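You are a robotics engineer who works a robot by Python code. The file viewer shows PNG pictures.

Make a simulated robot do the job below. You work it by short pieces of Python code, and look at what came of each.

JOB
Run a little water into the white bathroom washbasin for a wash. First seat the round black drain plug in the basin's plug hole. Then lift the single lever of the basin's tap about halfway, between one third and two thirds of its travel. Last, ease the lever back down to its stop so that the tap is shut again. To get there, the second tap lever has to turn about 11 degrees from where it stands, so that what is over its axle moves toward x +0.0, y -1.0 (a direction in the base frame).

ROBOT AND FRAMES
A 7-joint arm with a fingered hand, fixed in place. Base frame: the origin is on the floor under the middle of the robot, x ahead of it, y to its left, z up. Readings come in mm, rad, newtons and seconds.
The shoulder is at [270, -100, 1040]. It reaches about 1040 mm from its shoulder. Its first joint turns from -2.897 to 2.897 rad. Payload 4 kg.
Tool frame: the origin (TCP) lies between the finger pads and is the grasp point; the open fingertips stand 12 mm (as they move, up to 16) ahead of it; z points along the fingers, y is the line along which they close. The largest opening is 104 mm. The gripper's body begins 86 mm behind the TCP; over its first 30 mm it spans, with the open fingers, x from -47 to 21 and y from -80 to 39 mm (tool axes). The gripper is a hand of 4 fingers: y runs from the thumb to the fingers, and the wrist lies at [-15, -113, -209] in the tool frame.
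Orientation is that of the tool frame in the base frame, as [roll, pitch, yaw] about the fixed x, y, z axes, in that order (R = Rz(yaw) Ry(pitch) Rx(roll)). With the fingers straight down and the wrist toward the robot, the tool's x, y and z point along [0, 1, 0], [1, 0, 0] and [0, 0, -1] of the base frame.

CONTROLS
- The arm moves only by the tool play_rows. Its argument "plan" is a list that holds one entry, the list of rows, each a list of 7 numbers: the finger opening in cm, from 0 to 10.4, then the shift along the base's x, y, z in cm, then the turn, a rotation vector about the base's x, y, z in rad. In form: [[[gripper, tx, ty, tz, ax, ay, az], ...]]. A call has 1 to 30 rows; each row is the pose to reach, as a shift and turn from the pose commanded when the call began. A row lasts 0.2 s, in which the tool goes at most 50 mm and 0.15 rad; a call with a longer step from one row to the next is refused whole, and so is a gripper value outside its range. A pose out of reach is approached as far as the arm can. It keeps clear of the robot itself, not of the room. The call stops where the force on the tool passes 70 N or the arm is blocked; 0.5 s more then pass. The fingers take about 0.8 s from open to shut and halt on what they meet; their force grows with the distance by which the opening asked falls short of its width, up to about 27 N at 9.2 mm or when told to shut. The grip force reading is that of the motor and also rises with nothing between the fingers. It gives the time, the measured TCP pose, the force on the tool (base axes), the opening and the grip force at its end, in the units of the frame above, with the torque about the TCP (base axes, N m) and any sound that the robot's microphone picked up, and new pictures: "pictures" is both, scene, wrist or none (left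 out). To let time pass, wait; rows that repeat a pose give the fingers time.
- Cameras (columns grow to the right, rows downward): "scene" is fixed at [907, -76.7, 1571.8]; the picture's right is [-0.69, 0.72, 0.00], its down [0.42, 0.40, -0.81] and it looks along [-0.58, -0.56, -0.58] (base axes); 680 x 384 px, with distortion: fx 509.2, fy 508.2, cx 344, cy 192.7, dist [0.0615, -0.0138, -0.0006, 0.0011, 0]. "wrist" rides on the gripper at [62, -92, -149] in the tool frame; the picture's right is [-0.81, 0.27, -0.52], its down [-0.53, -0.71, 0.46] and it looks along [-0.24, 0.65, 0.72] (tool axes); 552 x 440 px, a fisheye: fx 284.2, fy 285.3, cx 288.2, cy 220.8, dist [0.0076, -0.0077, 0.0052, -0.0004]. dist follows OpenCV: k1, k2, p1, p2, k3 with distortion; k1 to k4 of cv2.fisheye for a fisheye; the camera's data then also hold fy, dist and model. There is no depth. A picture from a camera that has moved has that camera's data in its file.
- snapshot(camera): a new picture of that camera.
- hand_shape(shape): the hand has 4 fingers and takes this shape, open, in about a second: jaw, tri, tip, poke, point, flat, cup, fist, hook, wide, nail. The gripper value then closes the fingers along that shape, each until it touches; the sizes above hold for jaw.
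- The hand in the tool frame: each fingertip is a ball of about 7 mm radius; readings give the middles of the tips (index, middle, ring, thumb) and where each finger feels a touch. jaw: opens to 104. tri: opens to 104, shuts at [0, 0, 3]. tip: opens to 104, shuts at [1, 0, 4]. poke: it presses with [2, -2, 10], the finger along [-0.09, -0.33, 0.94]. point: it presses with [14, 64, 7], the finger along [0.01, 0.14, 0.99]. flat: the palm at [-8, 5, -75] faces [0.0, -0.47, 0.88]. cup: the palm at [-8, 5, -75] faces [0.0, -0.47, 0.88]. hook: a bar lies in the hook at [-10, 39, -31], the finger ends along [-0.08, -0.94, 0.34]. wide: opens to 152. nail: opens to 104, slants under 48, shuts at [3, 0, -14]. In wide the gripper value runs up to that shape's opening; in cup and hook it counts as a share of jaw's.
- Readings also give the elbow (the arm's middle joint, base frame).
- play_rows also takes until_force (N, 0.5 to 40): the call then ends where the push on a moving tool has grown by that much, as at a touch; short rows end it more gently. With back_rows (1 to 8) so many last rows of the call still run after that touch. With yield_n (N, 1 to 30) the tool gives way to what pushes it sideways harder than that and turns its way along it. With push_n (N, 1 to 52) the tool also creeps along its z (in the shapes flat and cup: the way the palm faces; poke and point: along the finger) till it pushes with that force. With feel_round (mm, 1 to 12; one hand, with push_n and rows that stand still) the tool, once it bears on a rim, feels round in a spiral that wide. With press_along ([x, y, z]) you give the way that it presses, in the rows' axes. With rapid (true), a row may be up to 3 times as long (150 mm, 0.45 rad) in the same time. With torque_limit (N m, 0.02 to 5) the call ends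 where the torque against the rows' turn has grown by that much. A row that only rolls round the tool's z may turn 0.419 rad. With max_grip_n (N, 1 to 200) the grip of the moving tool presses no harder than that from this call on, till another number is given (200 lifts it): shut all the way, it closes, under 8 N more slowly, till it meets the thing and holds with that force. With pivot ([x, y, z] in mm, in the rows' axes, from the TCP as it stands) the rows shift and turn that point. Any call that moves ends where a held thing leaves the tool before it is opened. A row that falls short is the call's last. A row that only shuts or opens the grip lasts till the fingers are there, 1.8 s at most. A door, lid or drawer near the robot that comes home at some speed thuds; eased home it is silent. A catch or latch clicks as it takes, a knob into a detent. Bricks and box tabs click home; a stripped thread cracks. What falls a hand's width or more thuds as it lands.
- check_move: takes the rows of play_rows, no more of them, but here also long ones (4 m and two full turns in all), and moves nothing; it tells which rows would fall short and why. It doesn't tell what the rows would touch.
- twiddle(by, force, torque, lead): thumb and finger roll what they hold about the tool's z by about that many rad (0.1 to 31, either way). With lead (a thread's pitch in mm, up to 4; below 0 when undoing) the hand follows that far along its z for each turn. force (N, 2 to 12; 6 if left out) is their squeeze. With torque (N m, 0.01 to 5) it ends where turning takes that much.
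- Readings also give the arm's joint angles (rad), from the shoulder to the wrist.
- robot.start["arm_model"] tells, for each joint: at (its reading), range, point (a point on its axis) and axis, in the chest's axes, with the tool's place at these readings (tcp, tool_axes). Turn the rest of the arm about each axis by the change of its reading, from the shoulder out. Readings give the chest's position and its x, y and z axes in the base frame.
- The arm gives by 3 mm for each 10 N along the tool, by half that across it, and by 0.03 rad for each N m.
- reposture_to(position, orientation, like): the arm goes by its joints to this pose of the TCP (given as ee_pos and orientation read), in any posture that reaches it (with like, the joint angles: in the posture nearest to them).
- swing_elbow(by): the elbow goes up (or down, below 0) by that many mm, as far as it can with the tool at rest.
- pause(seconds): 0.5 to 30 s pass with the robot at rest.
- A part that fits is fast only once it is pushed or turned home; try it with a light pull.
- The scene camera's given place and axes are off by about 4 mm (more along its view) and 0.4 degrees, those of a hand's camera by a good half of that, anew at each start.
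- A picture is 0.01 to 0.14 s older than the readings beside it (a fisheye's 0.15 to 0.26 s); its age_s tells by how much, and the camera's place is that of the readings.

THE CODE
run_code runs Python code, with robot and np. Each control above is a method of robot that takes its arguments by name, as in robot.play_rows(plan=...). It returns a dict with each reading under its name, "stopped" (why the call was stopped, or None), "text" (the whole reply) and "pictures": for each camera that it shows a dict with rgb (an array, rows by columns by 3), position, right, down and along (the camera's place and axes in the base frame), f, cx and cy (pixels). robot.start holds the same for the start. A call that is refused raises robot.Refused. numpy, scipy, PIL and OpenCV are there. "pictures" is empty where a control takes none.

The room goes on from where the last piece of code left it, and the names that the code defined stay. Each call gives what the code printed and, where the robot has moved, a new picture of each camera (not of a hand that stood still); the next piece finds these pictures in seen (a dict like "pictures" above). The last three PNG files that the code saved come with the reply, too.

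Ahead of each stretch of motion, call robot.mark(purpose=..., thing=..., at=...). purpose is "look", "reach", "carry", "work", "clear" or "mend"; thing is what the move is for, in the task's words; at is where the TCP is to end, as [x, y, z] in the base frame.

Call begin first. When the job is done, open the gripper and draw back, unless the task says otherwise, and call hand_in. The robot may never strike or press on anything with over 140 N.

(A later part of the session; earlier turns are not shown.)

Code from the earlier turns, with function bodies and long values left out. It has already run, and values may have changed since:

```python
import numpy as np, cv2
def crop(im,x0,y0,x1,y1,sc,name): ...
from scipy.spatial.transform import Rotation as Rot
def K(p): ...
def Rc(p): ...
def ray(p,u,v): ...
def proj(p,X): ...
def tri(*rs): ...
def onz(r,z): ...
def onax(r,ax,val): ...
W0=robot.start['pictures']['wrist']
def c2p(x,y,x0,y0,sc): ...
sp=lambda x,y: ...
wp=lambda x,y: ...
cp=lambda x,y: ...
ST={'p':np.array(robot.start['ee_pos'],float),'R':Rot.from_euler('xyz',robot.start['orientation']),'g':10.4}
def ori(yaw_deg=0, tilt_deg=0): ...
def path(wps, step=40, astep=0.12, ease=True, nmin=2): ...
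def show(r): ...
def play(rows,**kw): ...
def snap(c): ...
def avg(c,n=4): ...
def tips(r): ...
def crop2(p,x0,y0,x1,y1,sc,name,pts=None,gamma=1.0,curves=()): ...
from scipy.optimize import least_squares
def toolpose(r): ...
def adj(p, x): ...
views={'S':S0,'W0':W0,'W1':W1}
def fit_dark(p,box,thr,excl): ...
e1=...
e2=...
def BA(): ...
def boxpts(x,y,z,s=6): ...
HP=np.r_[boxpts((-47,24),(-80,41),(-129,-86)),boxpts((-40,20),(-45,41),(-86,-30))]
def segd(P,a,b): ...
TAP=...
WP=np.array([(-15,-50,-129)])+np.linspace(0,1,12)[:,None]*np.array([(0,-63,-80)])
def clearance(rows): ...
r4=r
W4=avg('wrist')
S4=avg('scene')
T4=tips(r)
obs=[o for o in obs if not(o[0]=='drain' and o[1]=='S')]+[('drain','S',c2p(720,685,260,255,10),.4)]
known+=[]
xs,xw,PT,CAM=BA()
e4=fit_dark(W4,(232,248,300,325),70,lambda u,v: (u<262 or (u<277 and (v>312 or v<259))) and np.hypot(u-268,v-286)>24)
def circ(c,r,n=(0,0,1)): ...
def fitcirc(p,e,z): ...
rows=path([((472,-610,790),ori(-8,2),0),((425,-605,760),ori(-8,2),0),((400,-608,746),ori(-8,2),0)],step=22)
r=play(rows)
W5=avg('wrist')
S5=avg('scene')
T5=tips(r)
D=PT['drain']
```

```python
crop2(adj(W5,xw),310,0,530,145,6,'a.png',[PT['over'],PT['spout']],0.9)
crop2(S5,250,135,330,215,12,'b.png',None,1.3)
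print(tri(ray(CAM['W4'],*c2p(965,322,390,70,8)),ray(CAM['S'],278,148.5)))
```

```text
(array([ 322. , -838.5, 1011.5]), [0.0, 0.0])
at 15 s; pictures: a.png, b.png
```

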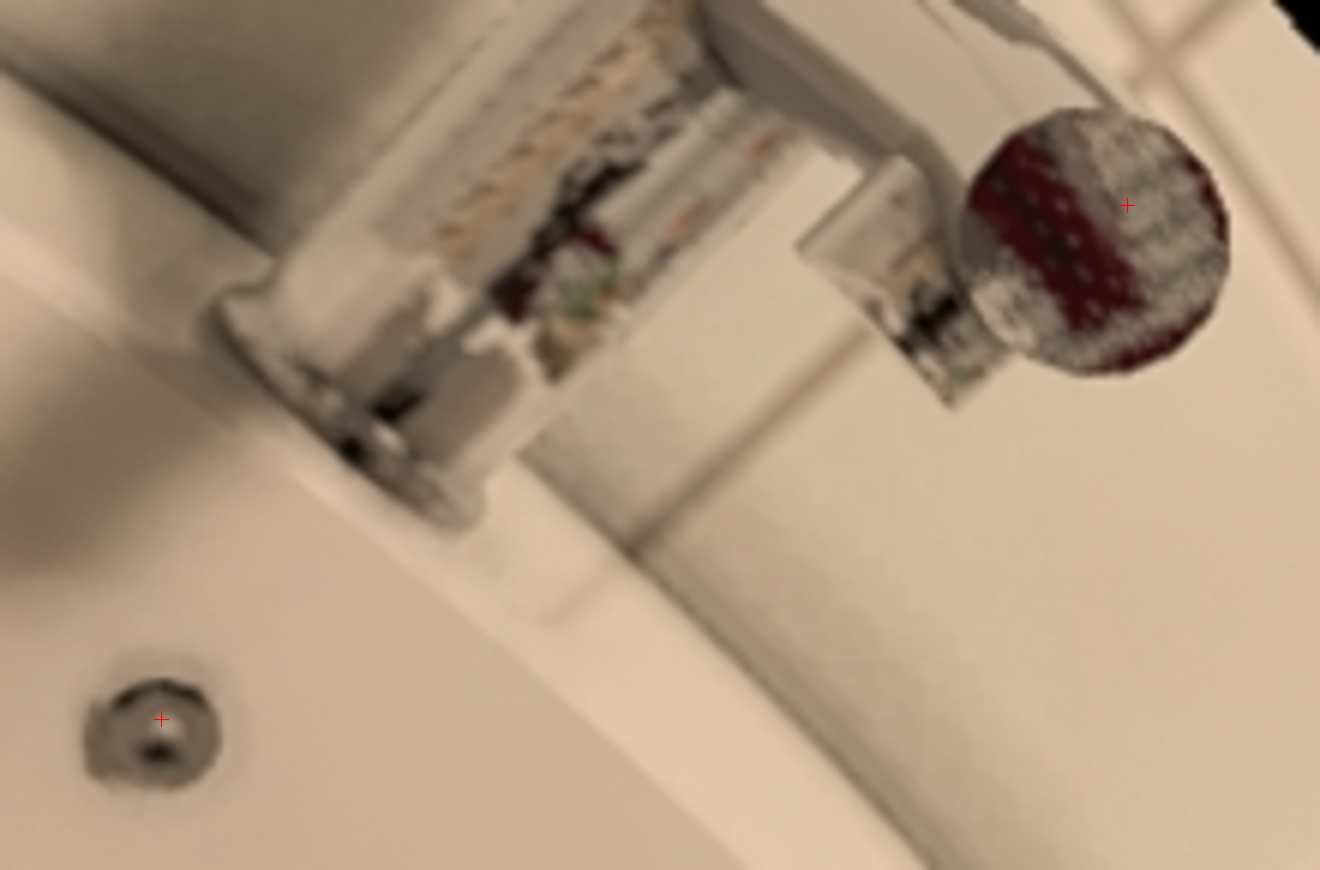

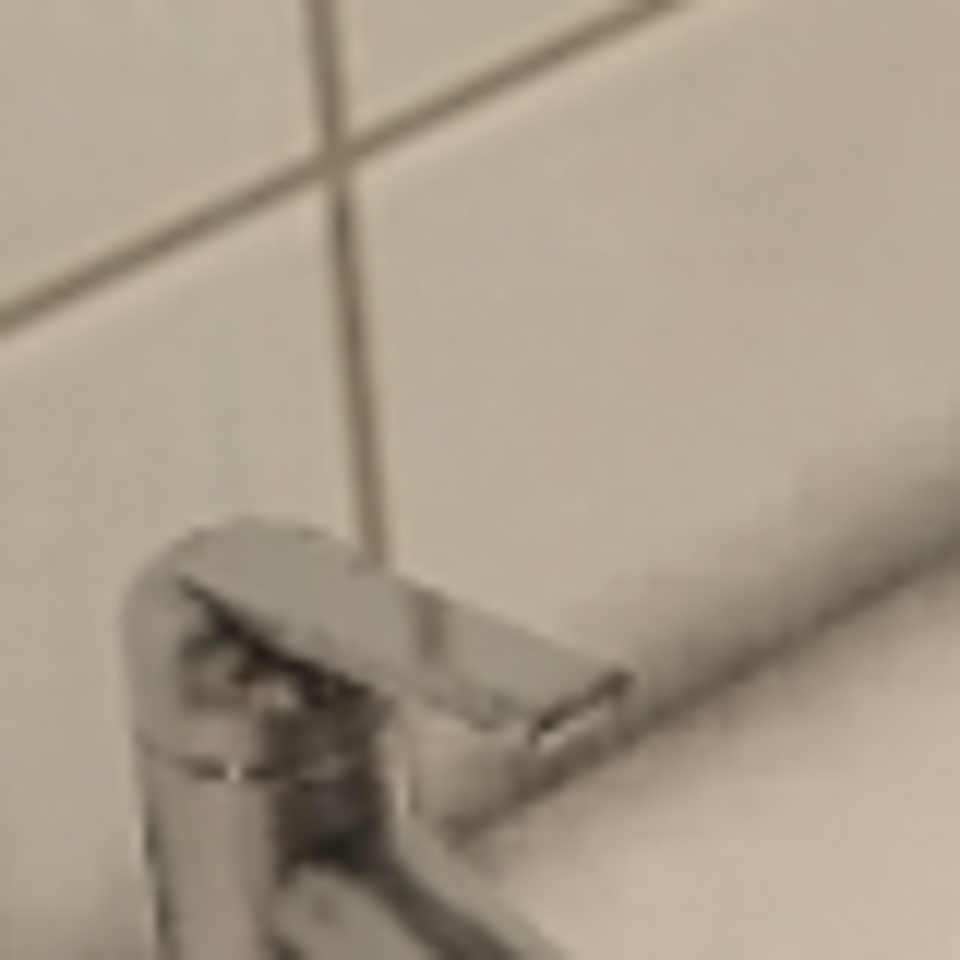

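```python
views['W5']=W5
obs+=[('tile','S',c2p(336,160,250,135,12),.3),('tile','W4',c2p(965,322,390,70,8),.7),('tile','W5',c2p(1163,62,310,0,6),.7),
('spout','W5',c2p(1096,241,310,0,6),.7),('over','W5',c2p(163,735,310,0,6),.7)]
e5=np.array([c2p(*q,195,235,8) for q in [(305,440),(312,500),(330,550),(370,603),(430,638),(490,650),(320,375)]])
print(fitcirc(adj(W5,xw),np.repeat(e5,4,0),D[2]))
obs+=[('drain','W5',tuple(proj(adj(W5,xw),D)[0]),.7)]
xs,xw,PT,CAM=BA()
e5p=fit_dark(W5,(232,248,300,325),70,lambda u,v: (258<u<277 and (v>312 or v<259)))
for dz in(18,20,22,24): print(dz,fitcirc(CAM['W4'],e4,r4['ee_pos'][2]-dz)[0][:2]-r4['ee_pos'][:2])
```

```text
(array([ 398.65, -607.53,   17.79]), np.float64(0.14))
cost 45.67780822476107 scene [ 0.3 -0.5 -4.5] [ 0.17 -0.02  0.38] wrist [ 0.1  0.7 -1.2] [ 0.06 -0.22  0.04]
disc [ 481.4 -778.6  844.9] [1.2 1.6 2.5] raw [ 482.3 -777.   847. ]
drain [ 399.7 -607.2  701.4] [1.3 1.3 2.7] raw [ 399.1 -608.2  701.8]
knob [ 481.  -778.5  863.9] [1.3 1.6 2.5] raw [ 481.1 -778.3  863. ]
over [ 398.3 -735.4  794.6] [1.2 1.3 1.8] raw [ 399.6 -734.5  795.9]
spout [ 399.1 -654.7  922.5] [1.3 1.7 1.6] raw [ 398.  -653.4  921.9]
tile [ 310.9 -853.3 1005.3] [1.9 2.3 1.8] raw [ 313.7 -849.3 1004.2]
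[('over', 'W0', [-0.5, 1.4]), ('spout', 'W1', [-1.7, -0.7]), ('drain', 'W4', [1.8, -0.6]), ('tile', 'W4', [-4.0, 3.0]), ('tile', 'W5', [2.4, -2.8])]
18 [1.99 2.88]
20 [1.1  1.82]
22 [0.21 0.76]
24 [-0.69 -0.31]
at 15 s; pictures: none, as the robot has not moved
```

```python
robot.mark(purpose='carry',thing='round black drain plug',at=[399,-607.5,725])
rows=[[0,0.15,0,-0.4,0,0,0],[0,0.18,0,-0.8,0,0,0]]+[[0,0.18,0,-0.8-0.3*i,0,0,0] for i in range(1,10)]
r=play(rows,until_force=5); r6=r
W6=avg('wrist');S6=avg('scene');T6=tips(r);print(T6.round(1))
D=PT['drain']
crop2(adj(W6,xw),205,230,335,350,8,'a.png',[D],0.7,[circ(D-[0,0,1.5],33.7)])
crop2(adj(S6,xs),305,290,360,345,16,'b.png',[D],0.7)
```

```text
time_s: 17.8
ee_pos: [400.3, -606.4, 725.1]
orientation: [3.102, 0.005, -0.136]
force: [0.0, 0.3, 1.6]
torque: [0.0, 0.0, 0.0]
width: 16.0
gripper_force: 12.3
shape: tip
fingertips: [[-0.3, 14.4, 3.6], [-7.6, -1.9, -58.7], [-24.3, -4.1, -65.7], [0.1, -15.5, 3.3]]
touch: [[1.4, 10.3, 3.7], -, -, [-0.3, -11.1, 3.5]]
joint angles: [0.518, 1.086, -0.846, 2.253, -0.391, -0.559, 1.283]
elbow: [593.0, -318.7, 1213.0]
joints allow a turn about the tool's z of: [3.491, -6.283]
chest position: [271.4, -3.2, 1038.7]
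chest axes: [[1.0, 0.0, -0.0016], [0.0, 1.0, 0.0018], [0.0016, -0.0018, 1.0]]
stopped in row 9: the force on the tool changed by as much as was asked; the commanded pose now lies on the row's line, as far along as the tool got
cmd [ 400.3 -606.4  725.1]
[[ 398.  -620.8  722.1]
 [ 393.6 -601.2  783.7]
 [ 377.5 -596.5  790.7]
 [ 402.5 -591.2  721.2]]
at 18 s; pictures: scene, wrist, a.png, b.png
```

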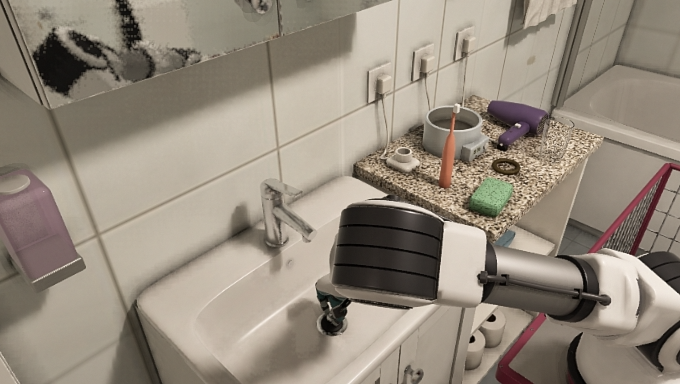

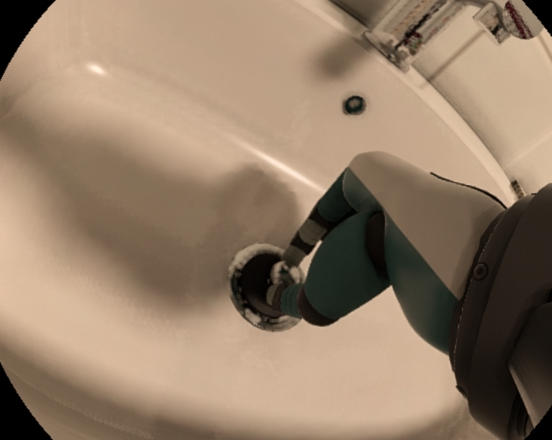

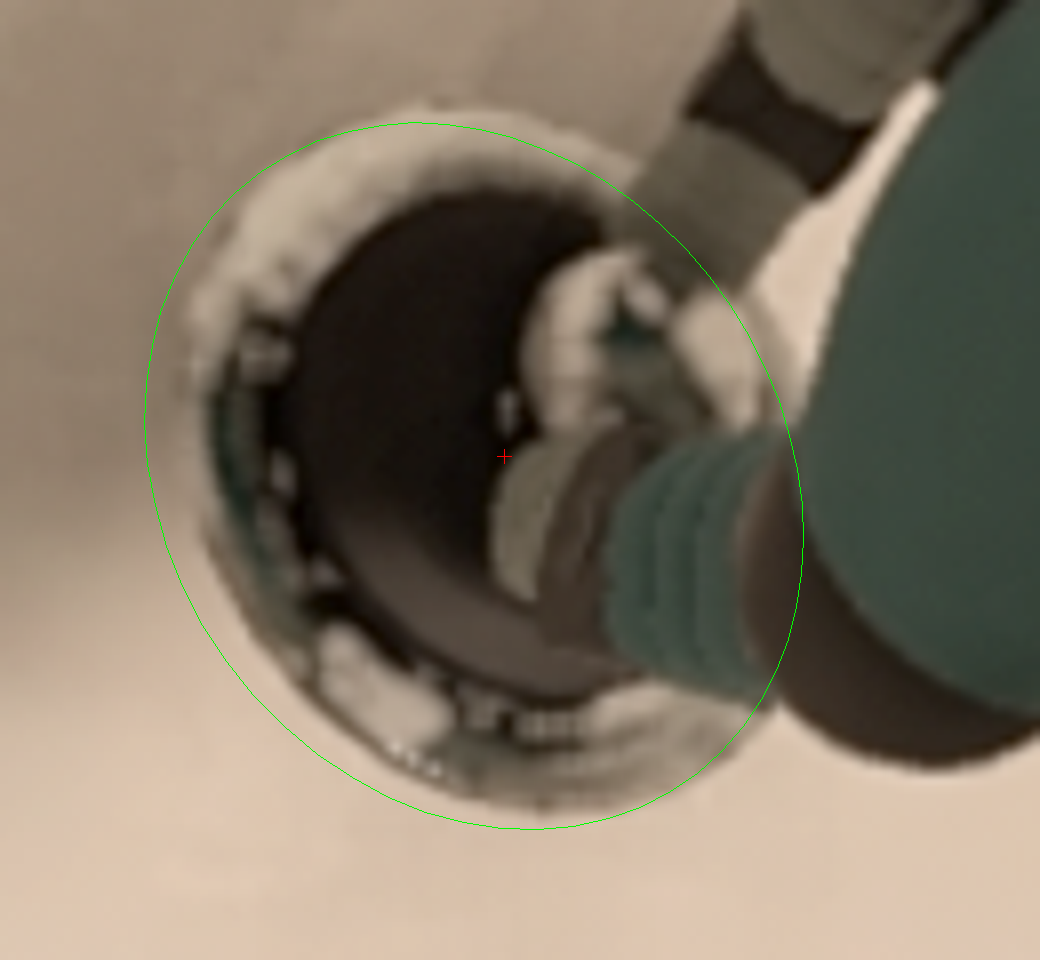

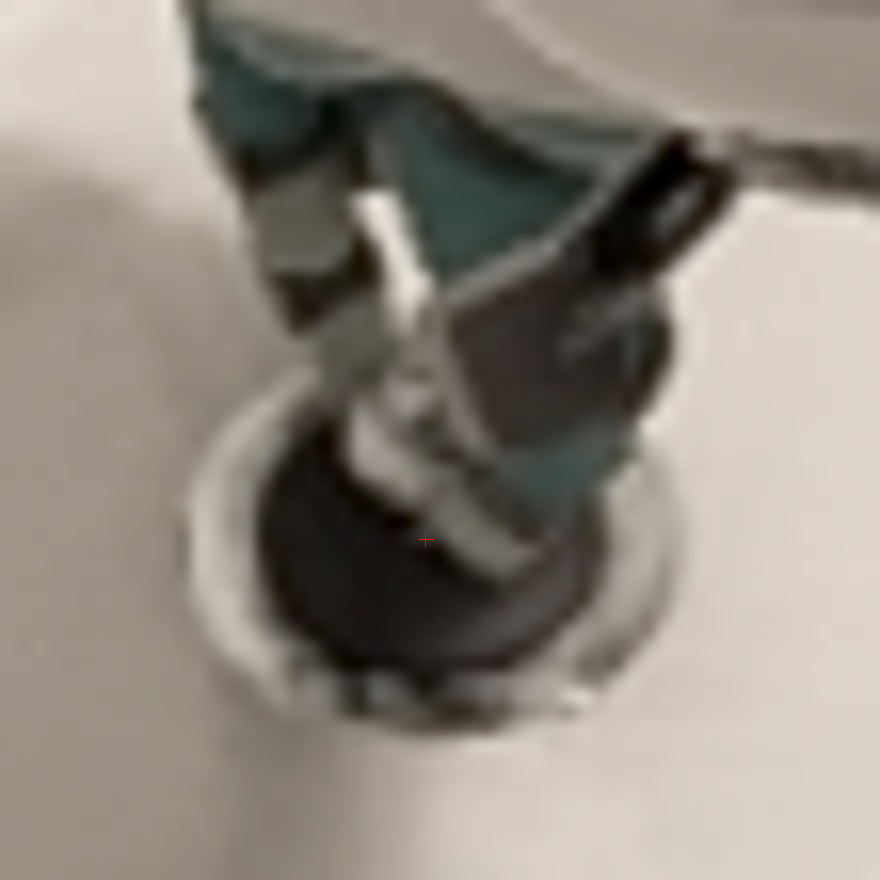

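```python
robot.mark(purpose='work',thing='round black drain plug',at=[400,-606.5,722])
r=play([[0,0,0,0,0,0,0]]*6,push_n=12,max_grip_n=16); r7=r
W7=avg('wrist');S7=avg('scene');T7=tips(r);print(T7.round(1))
crop2(adj(W7,xw),205,230,335,350,8,'a.png',[D],0.7)
crop2(adj(S7,xs),305,290,360,345,16,'b.png',[D],0.7)
```

```text
time_s: 19.1
ee_pos: [398.2, -607.1, 723.6]
orientation: [3.099, 0.003, -0.14]
force: [1.1, 2.0, 10.6]
mean force: [-0.41, 1.17, 8.52]
torque: [0.0, -0.04, -0.06]
width: 17.3
gripper_force: 15.6
shape: tip
fingertips: [[2.1, 13.5, 4.0], [-7.6, -1.9, -58.7], [-24.3, -4.1, -65.7], [1.1, -14.5, 1.5]]
touch: [[1.5, 9.9, 4.3], -, -, [0.8, -9.7, 1.9]]
joint angles: [0.52, 1.091, -0.845, 2.251, -0.384, -0.562, 1.281]
elbow: [592.3, -318.0, 1214.2]
joints allow a turn about the tool's z of: [3.491, -6.283]
chest position: [271.1, -0.4, 1038.1]
chest axes: [[1.0, 0.0, -0.0015], [0.0, 1.0, 0.0014], [0.0015, -0.0014, 1.0]]
cmd [ 398.2 -607.1  723.6]
[[ 398.4 -620.9  720.2]
 [ 391.5 -601.7  782.2]
 [ 375.3 -596.9  789.1]
 [ 401.3 -593.   721.5]]
at 19 s; pictures: scene, wrist, a.png, b.png
```

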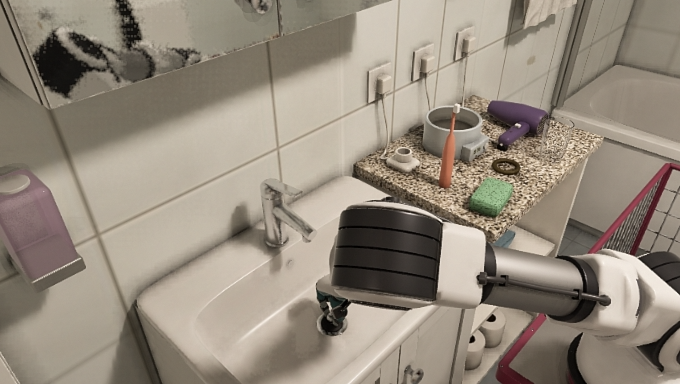

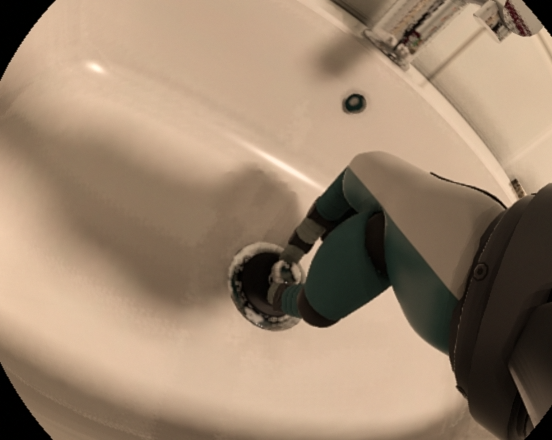

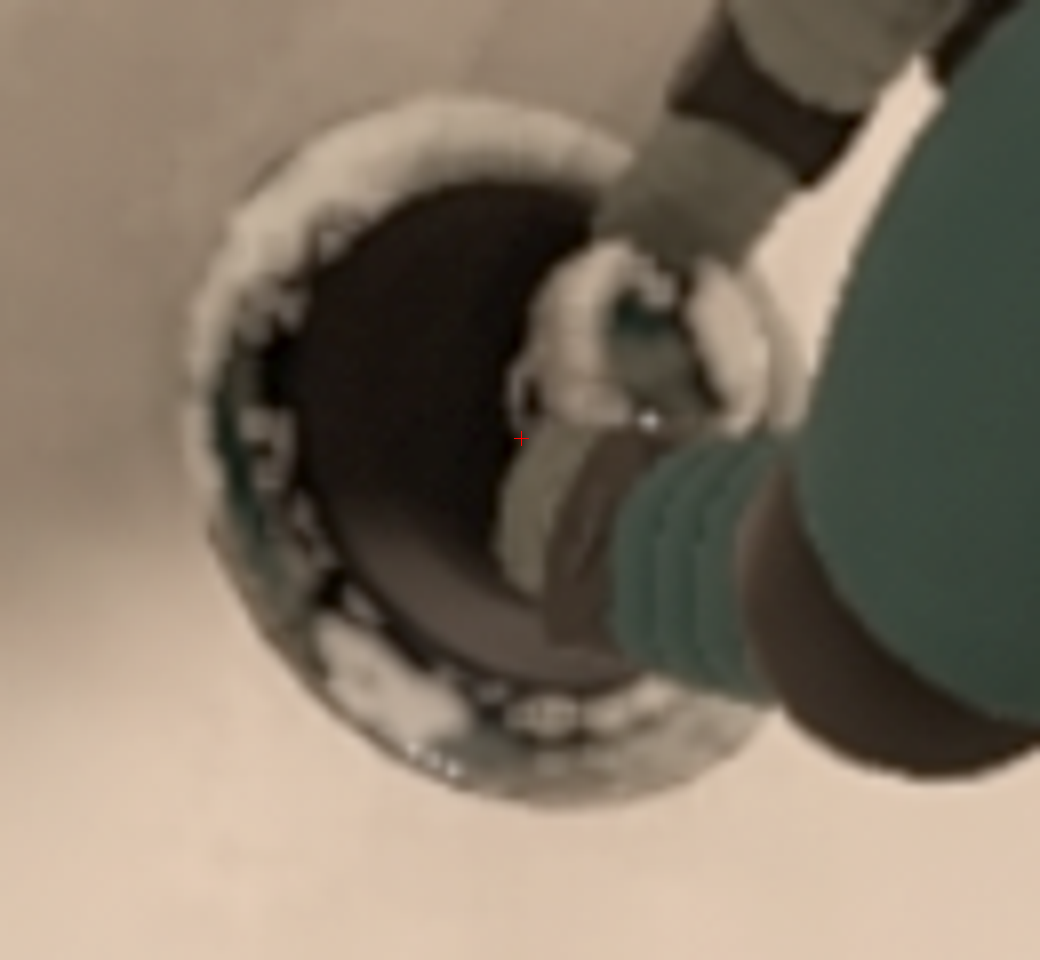

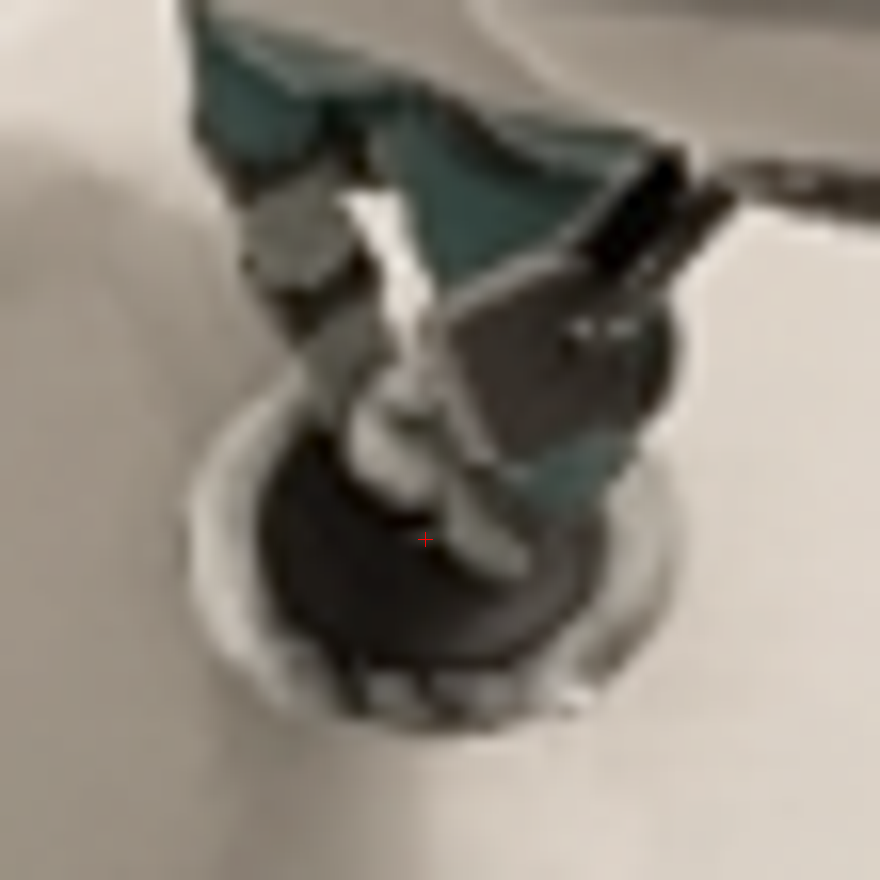

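```python
w4=lambda x,y: ray(CAM['W4'],*c2p(x,y,390,70,8)); sc=lambda x,y: ray(CAM['S'],*c2p(x,y,250,170,12))
print('tip near top',tri(w4(1272,598),sc(535,300)))
print('tip near bot',tri(w4(1232,640),sc(540,320)))
print('tip far bot',tri(w4(1288,762),sc(633,268)))
print('back near top',tri(w4(738,178),sc(180,160)))
print('seam ctr',tri(w4(627,406),sc(262,305)))
for X in (411,413):
  print(X,[onax(w4(*q),0,X).tolist() for q in [(738,178),(965,330),(1150,490),(1272,598),(1232,640),(1050,490),(925,400),(820,310)]])
print('axis plane',[onax(w4(*q),0,399).tolist() for q in [(627,406),(755,294),(512,262),(742,550)]])
w5=lambda x,y: ray(CAM['W5'],*c2p(x,y,310,0,6))
print('base',tri(w5(340,415),sc(320,835)), tri(w5(1096,241),sc(752,790)))
crop2(W4,490,115,552,185,16,'a.png',None,1.2)
```

```text
tip near top (array([ 404.7, -691.5, 1006.2]), [1.4, 1.4])
tip near bot (array([ 403.4, -692. , 1001.3]), [1.6, 1.6])
tip far bot (array([ 383.7, -692.9, 1001. ]), [0.7, 0.7])
back near top (array([ 405.5, -783.3,  990.9]), [0.4, 0.4])
seam ctr (array([ 400.3, -771.6,  963.7]), [0.6, 0.6])
411 [[411.0, -774.4, 990.6], [411.0, -731.9, 998.3], [411.0, -701.4, 1002.2], [411.0, -684.2, 1004.8], [411.0, -683.3, 999.9], [411.0, -708.7, 994.9], [411.0, -727.9, 990.7], [411.0, -748.0, 988.1]]
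413 [[413.0, -771.5, 990.5], [413.0, -729.5, 998.1], [413.0, -699.5, 1001.9], [413.0, -682.5, 1004.5], [413.0, -681.5, 999.7], [413.0, -706.6, 994.7], [413.0, -725.5, 990.6], [413.0, -745.4, 988.0]]
axis plane [[399.0, -772.4, 963.6], [399.0, -773.2, 983.8], [399.0, -810.3, 961.6], [399.0, -741.4, 965.9]]
base (array([ 398.2, -776.1,  839.7]), [0.6, 0.6]) (array([ 399.2, -654.3,  922.4]), [0.2, 0.2])
at 19 s; pictures: a.png
```

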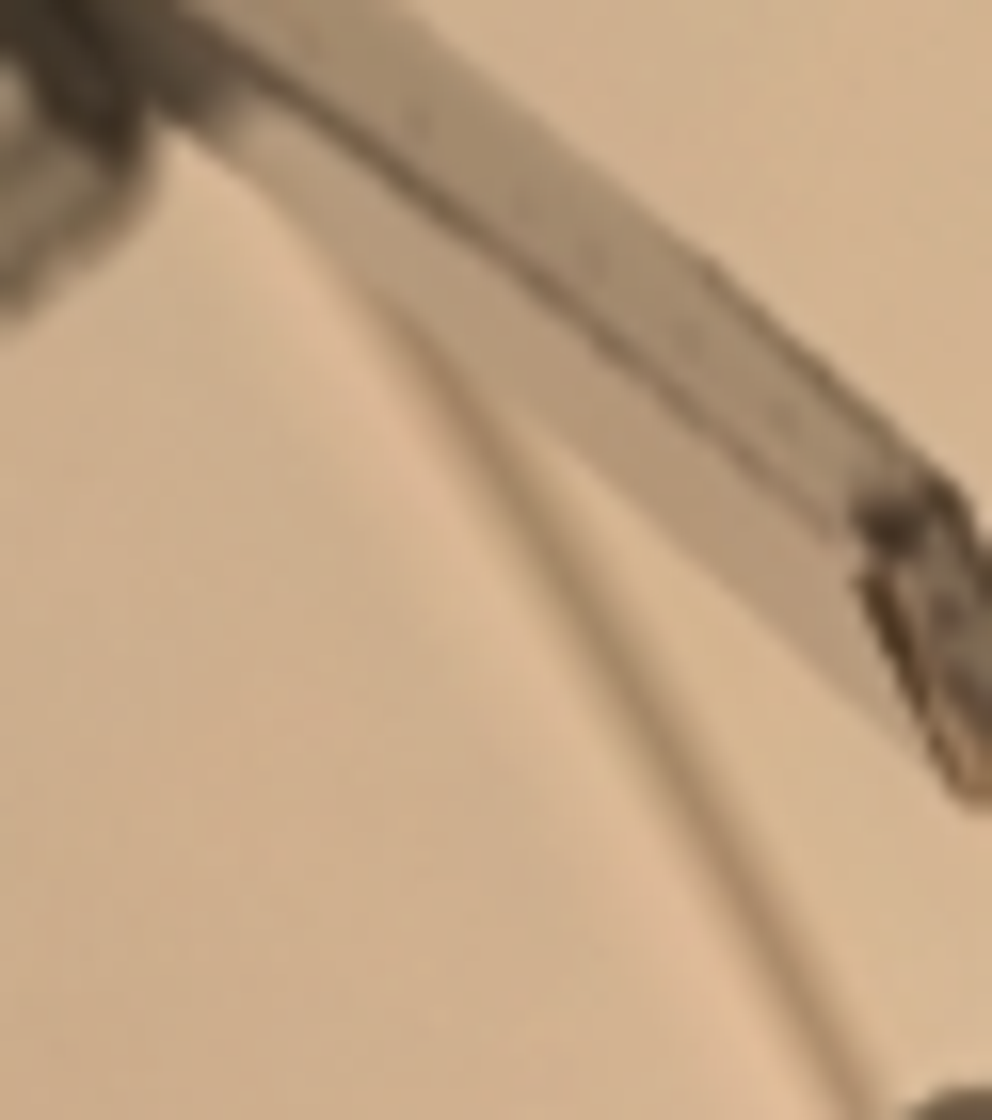

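```python
robot.mark(purpose='clear',thing='round black drain plug',at=[408,-601,800])
ST['g']=3.6
rows=[[3.6,0,0,0,0,0,0]]+path([((400,-606,755),ori(-8,3),3.6),((408,-601,803),ori(-13,10),3.6)],step=24)
print(len(rows),clearance(rows)); print(robot.check_move(plan=[rows])['text'])
r=play(rows); r8=r
W8=avg('wrist');S8=avg('scene');T8=tips(r);print(T8.round(1))
crop2(adj(W8,xw),190,250,310,370,8,'a.png',[D],0.7)
crop2(adj(S8,xs),305,296,360,351,16,'b.png',[D],0.7)
```

```text
6 [46, 37, 24, 18, 21, 25]
every row is in reach
fingertips at the last pose, as now bent (base frame): [[408.0, -615.0, 797.0], [405.0, -587.0, 857.0], [389.0, -581.0, 863.0], [414.0, -587.0, 794.0]]
time_s: 22.5
ee_pos: [408.2, -601.0, 800.4]
orientation: [2.973, -0.001, -0.227]
force: [-0.1, -0.7, 0.0]
torque: [0.02, 0.02, 0.0]
width: 38.1
gripper_force: 0.0
shape: tip
fingertips: [[0.3, 25.5, 4.1], [-8.9, -4.7, -46.5], [-25.5, -7.4, -56.8], [0.3, -26.0, 2.8]]
joint angles: [0.333, 0.993, -0.99, 2.339, -0.271, -0.466, 1.274]
elbow: [606.1, -253.4, 1252.4]
joints allow a turn about the tool's z of: [3.491, -6.283]
chest position: [271.3, -0.8, 1038.1]
chest axes: [[1.0, 0.0, -0.0017], [0.0, 1.0, 0.0017], [0.0017, -0.0017, 1.0]]
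cmd [ 408. -601.  803.]
[[ 402.7 -626.2  800.6]
 [ 402.3 -586.9  845.4]
 [ 387.1 -578.9  855.1]
 [ 414.2 -576.6  793.3]]
at 22 s; pictures: scene, wrist, a.png, b.png
```

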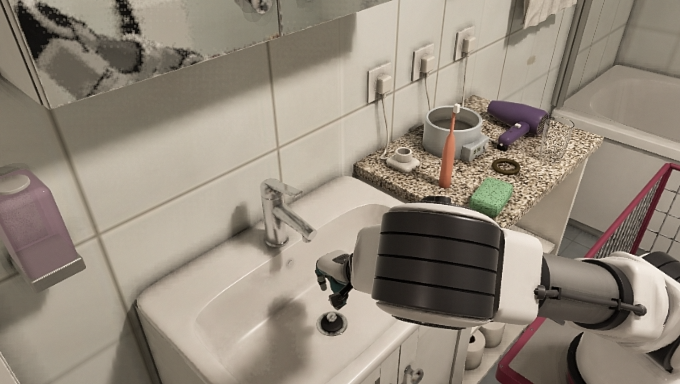

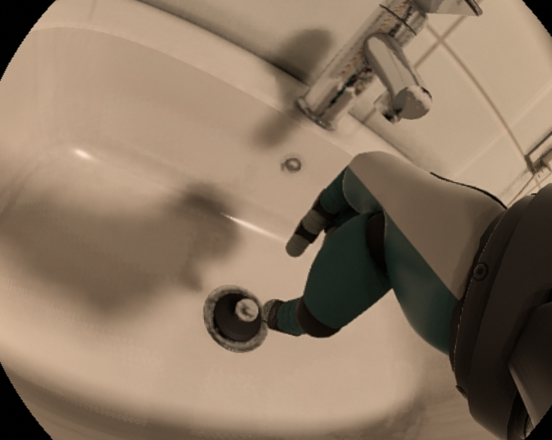

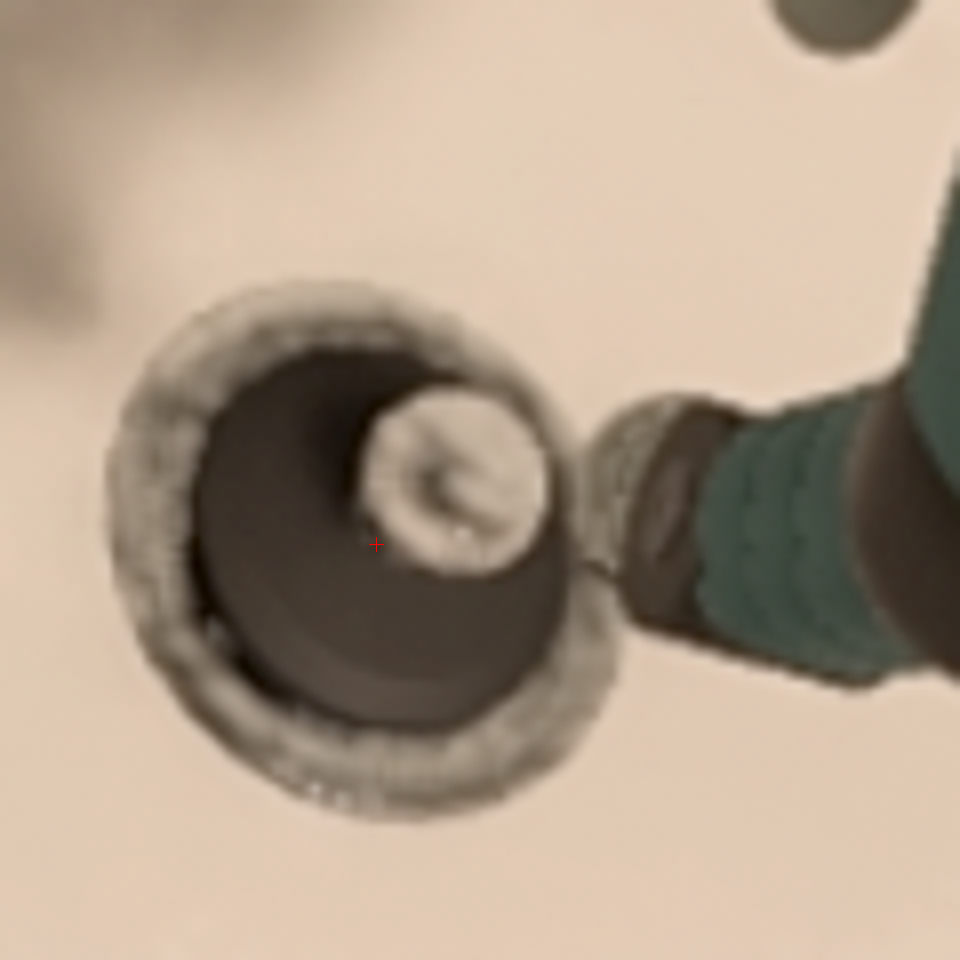

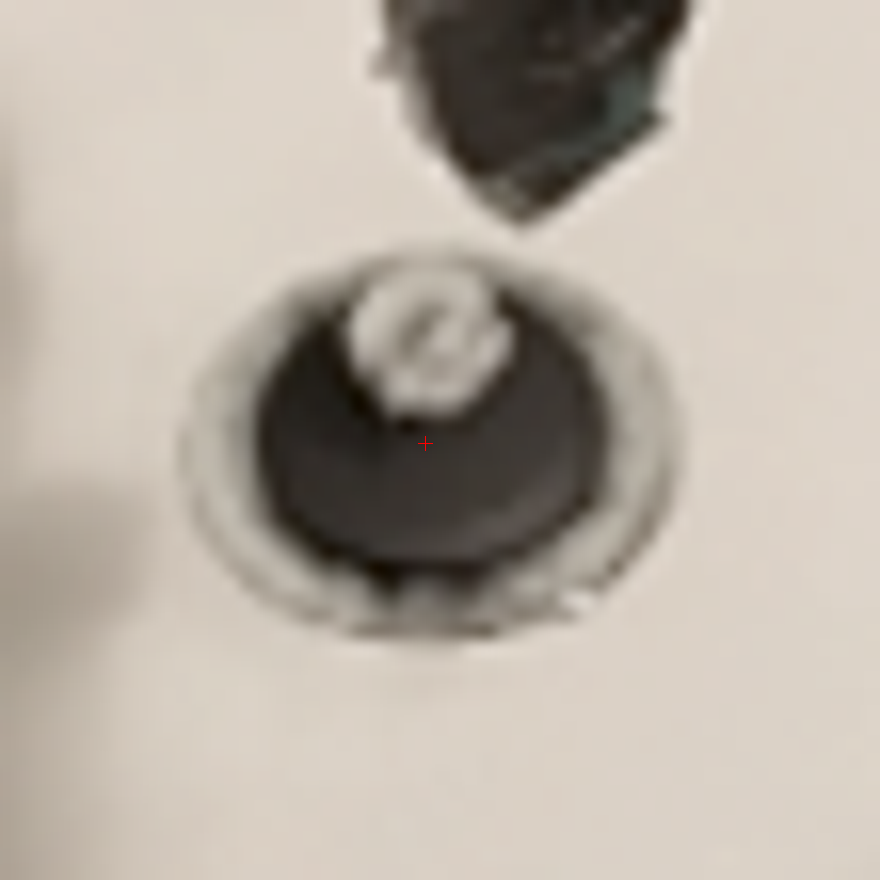

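```python
crop2(adj(W8,xw),370,0,500,130,8,'a.png',[[410,-685,1000],[388,-685,1000],[410,-685,1005],[388,-685,1005],PT['spout'],PT['tile']],0.9)
def fingclear(rows):
    out=[]
    for l in rows:
        p=ST['p']+np.array(l[1:4])*10;R=Rot.from_rotvec(l[4:7])*ST['R'];h=l[0]*5+7
        F=np.r_[np.linspace([0,h,4],[0,36,-45],8),np.linspace([0,-h,3],[0,-50,-50],8)]
        P=p+R.apply(F); out.append(int(min(segd(P,a,b).min()-r-9 for a,b,r in TAP[:3])))
    return out
for yaw,tl in((-12,72),(-18,70)):
    rows=path([((420,-596,880),ori(-22,30),3.4),((420,-618,970),ori(-22,55),3.2),((406,-660,1011),ori(yaw,tl),3.2)],step=28)
    print(len(rows),clearance(rows),fingclear(rows)); print(robot.check_move(plan=[rows])['text'])
    rows=path([((420,-596,880),ori(-22,30),3.4),((420,-618,970),ori(-22,55),3.2),((406,-660,1011),ori(yaw,tl),3.2),((399,-695,1001),ori(yaw,tl),3.2),((399,-702,1020),ori(yaw,tl),3.2)],step=28)
    print(robot.check_move(plan=[rows])['text'])
```

```text
13 [27, 32, 35, 32, 35, 47, 64, 66, 66, 64, 59, 52, 50] [44, 38, 33, 31, 29, 21, 23, 35, 38, 35, 35, 37, 38]
every row is in reach
fingertips at the last pose, as now bent (base frame): [[405.0, -671.0, 1029.0], [409.0, -613.0, 1018.0], [395.0, -600.0, 1018.0], [409.0, -655.0, 981.0]]
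every row is in reach
fingertips at the last pose, as now bent (base frame): [[398.0, -713.0, 1038.0], [402.0, -655.0, 1027.0], [388.0, -642.0, 1027.0], [402.0, -697.0, 990.0]]
12 [28, 33, 35, 32, 36, 49, 66, 66, 65, 60, 53, 49] [43, 38, 32, 31, 28, 20, 24, 37, 37, 34, 37, 39]
every row is in reach
fingertips at the last pose, as now bent (base frame): [[404.0, -672.0, 1029.0], [414.0, -614.0, 1019.0], [401.0, -600.0, 1020.0], [410.0, -654.0, 981.0]]
every row is in reach
fingertips at the last pose, as now bent (base frame): [[397.0, -714.0, 1038.0], [407.0, -656.0, 1028.0], [394.0, -642.0, 1029.0], [403.0, -696.0, 990.0]]
at 22 s; pictures: scene, wrist, a.png
```

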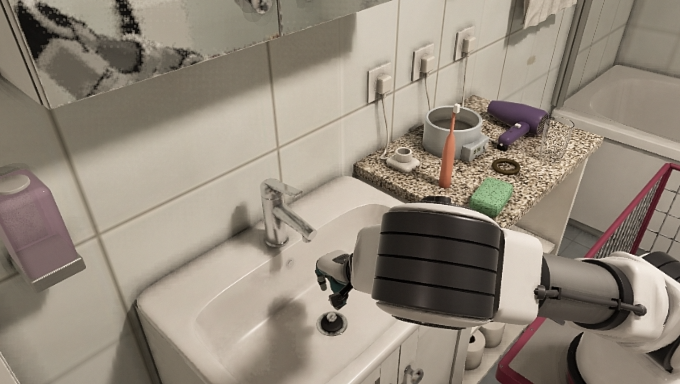

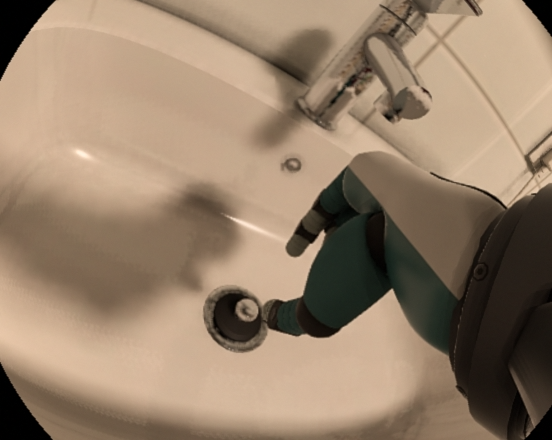

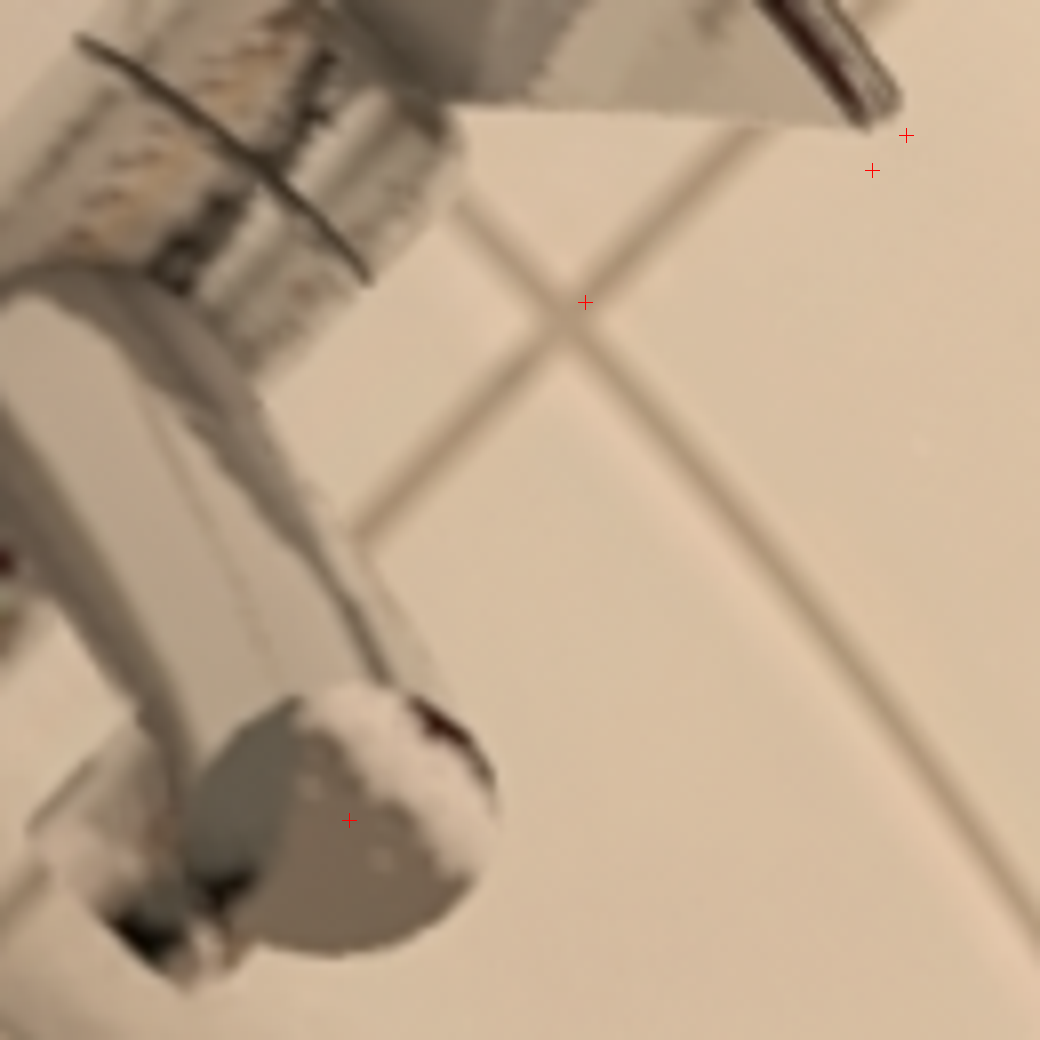

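```python
robot.mark(purpose='reach',thing="single lever of the basin's tap",at=[399,-697,1001])
rows=path([((420,-596,880),ori(-22,30),3.4),((420,-618,970),ori(-22,55),3.2),((405,-663,1011),ori(-12,72),3.2)],step=28)
r=play(rows); r9=r
W9=avg('wrist');S9=avg('scene');T9=tips(r);print(T9.round(1))
LV=[[410,-686,1000],[388,-686,1000],[410,-686,1005],[388,-686,1005]]
crop2(adj(W9,xw),190,200,340,380,6,'a.png',LV,0.8)
crop2(adj(S9,xs),250,150,340,240,11,'b.png',[T9[0],T9[3]],0.9)
```

```text
time_s: 25.5
ee_pos: [406.0, -663.0, 1004.2]
orientation: [1.889, 0.004, -0.209]
force: [0.4, -0.6, 1.2]
torque: [0.01, 0.01, 0.01]
width: 32.7
gripper_force: 0.0
shape: tip
fingertips: [[0.4, 23.7, 3.4], [-8.7, -3.9, -46.9], [-24.6, -7.4, -54.3], [-0.2, -24.0, 2.9]]
joint angles: [-0.007, 1.888, -1.515, 2.372, 0.578, -0.567, 1.403]
elbow: [671.1, -137.9, 908.7]
joints allow a turn about the tool's z of: [4.887, -6.283]
chest position: [271.4, -0.5, 1038.0]
chest axes: [[1.0, 0.0, -0.0017], [0.0, 1.0, 0.0014], [0.0017, -0.0014, 1.0]]
cmd [ 405. -663. 1011.]
[[ 404.3 -673.5 1025.6]
 [ 407.  -616.4 1015.2]
 [ 393.2 -605.2 1014.3]
 [ 406.7 -658.3  980.5]]
at 25 s; pictures: scene, wrist, a.png, b.png
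```

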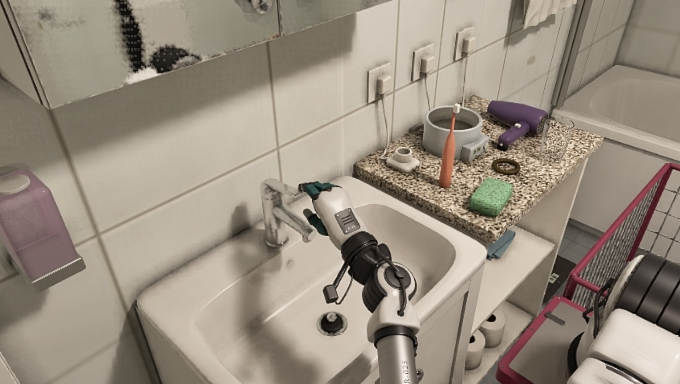

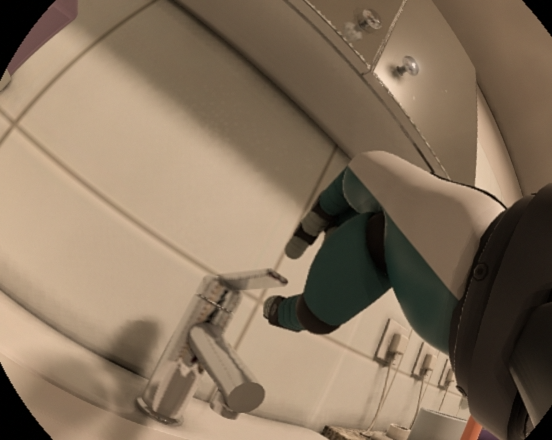

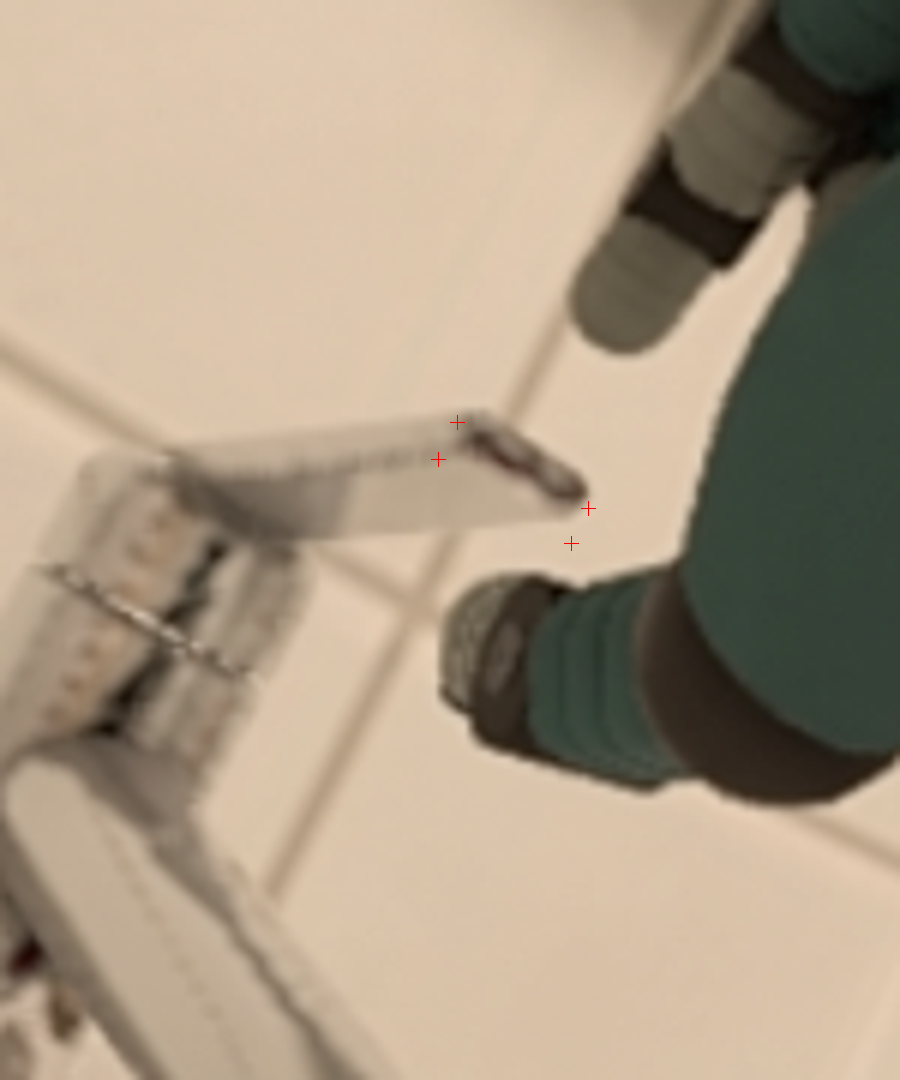

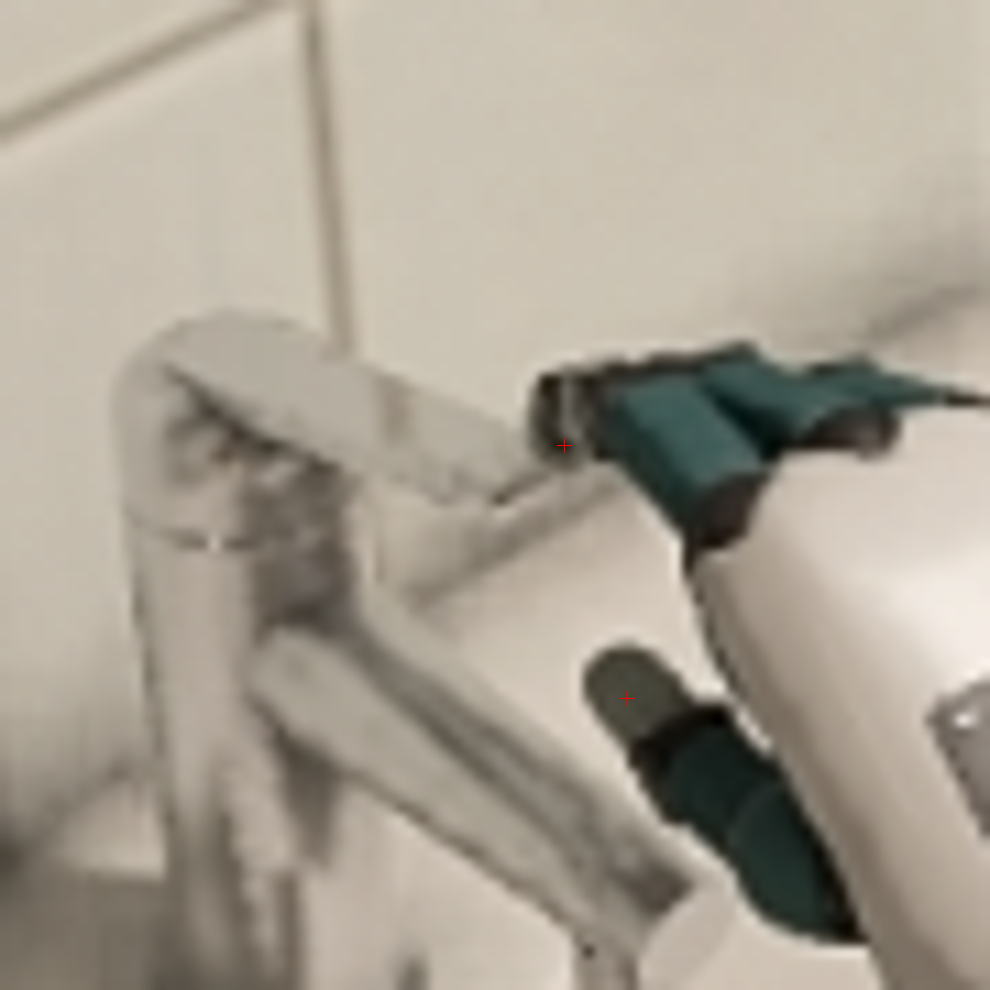

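```python
def tcp_from(p,ref=(W0,robot.start)):
    p0,R0=toolpose(ref[1]); Mt=R0.inv().as_matrix()@Rc(ref[0]); t=R0.inv().apply(ref[0]['position']-p0)
    R=Rc(p)@Mt.T; return (p['position']-R@t).round(1)
print(tcp_from(W9),r9['ee_pos'],tcp_from(W8),r8['ee_pos'],tcp_from(W4),r4['ee_pos'])
crop2(W9,205,255,300,320,14,'a.png',None,1.3)
crop2(S8,280,178,312,206,32,'b.png',None,1.5)
crop2(W9,120,320,290,440,8,'c.png',None,1.0)
```

```text
[ 407.2 -664.1 1005.8] [406.0, -663.0, 1004.2] [ 408.6 -602.6  798.9] [408.2, -601.0, 800.4] [ 486.3 -644.   836.2] [486.3, -642.3, 837.4]
at 25 s; pictures: a.png, b.png, c.png
```

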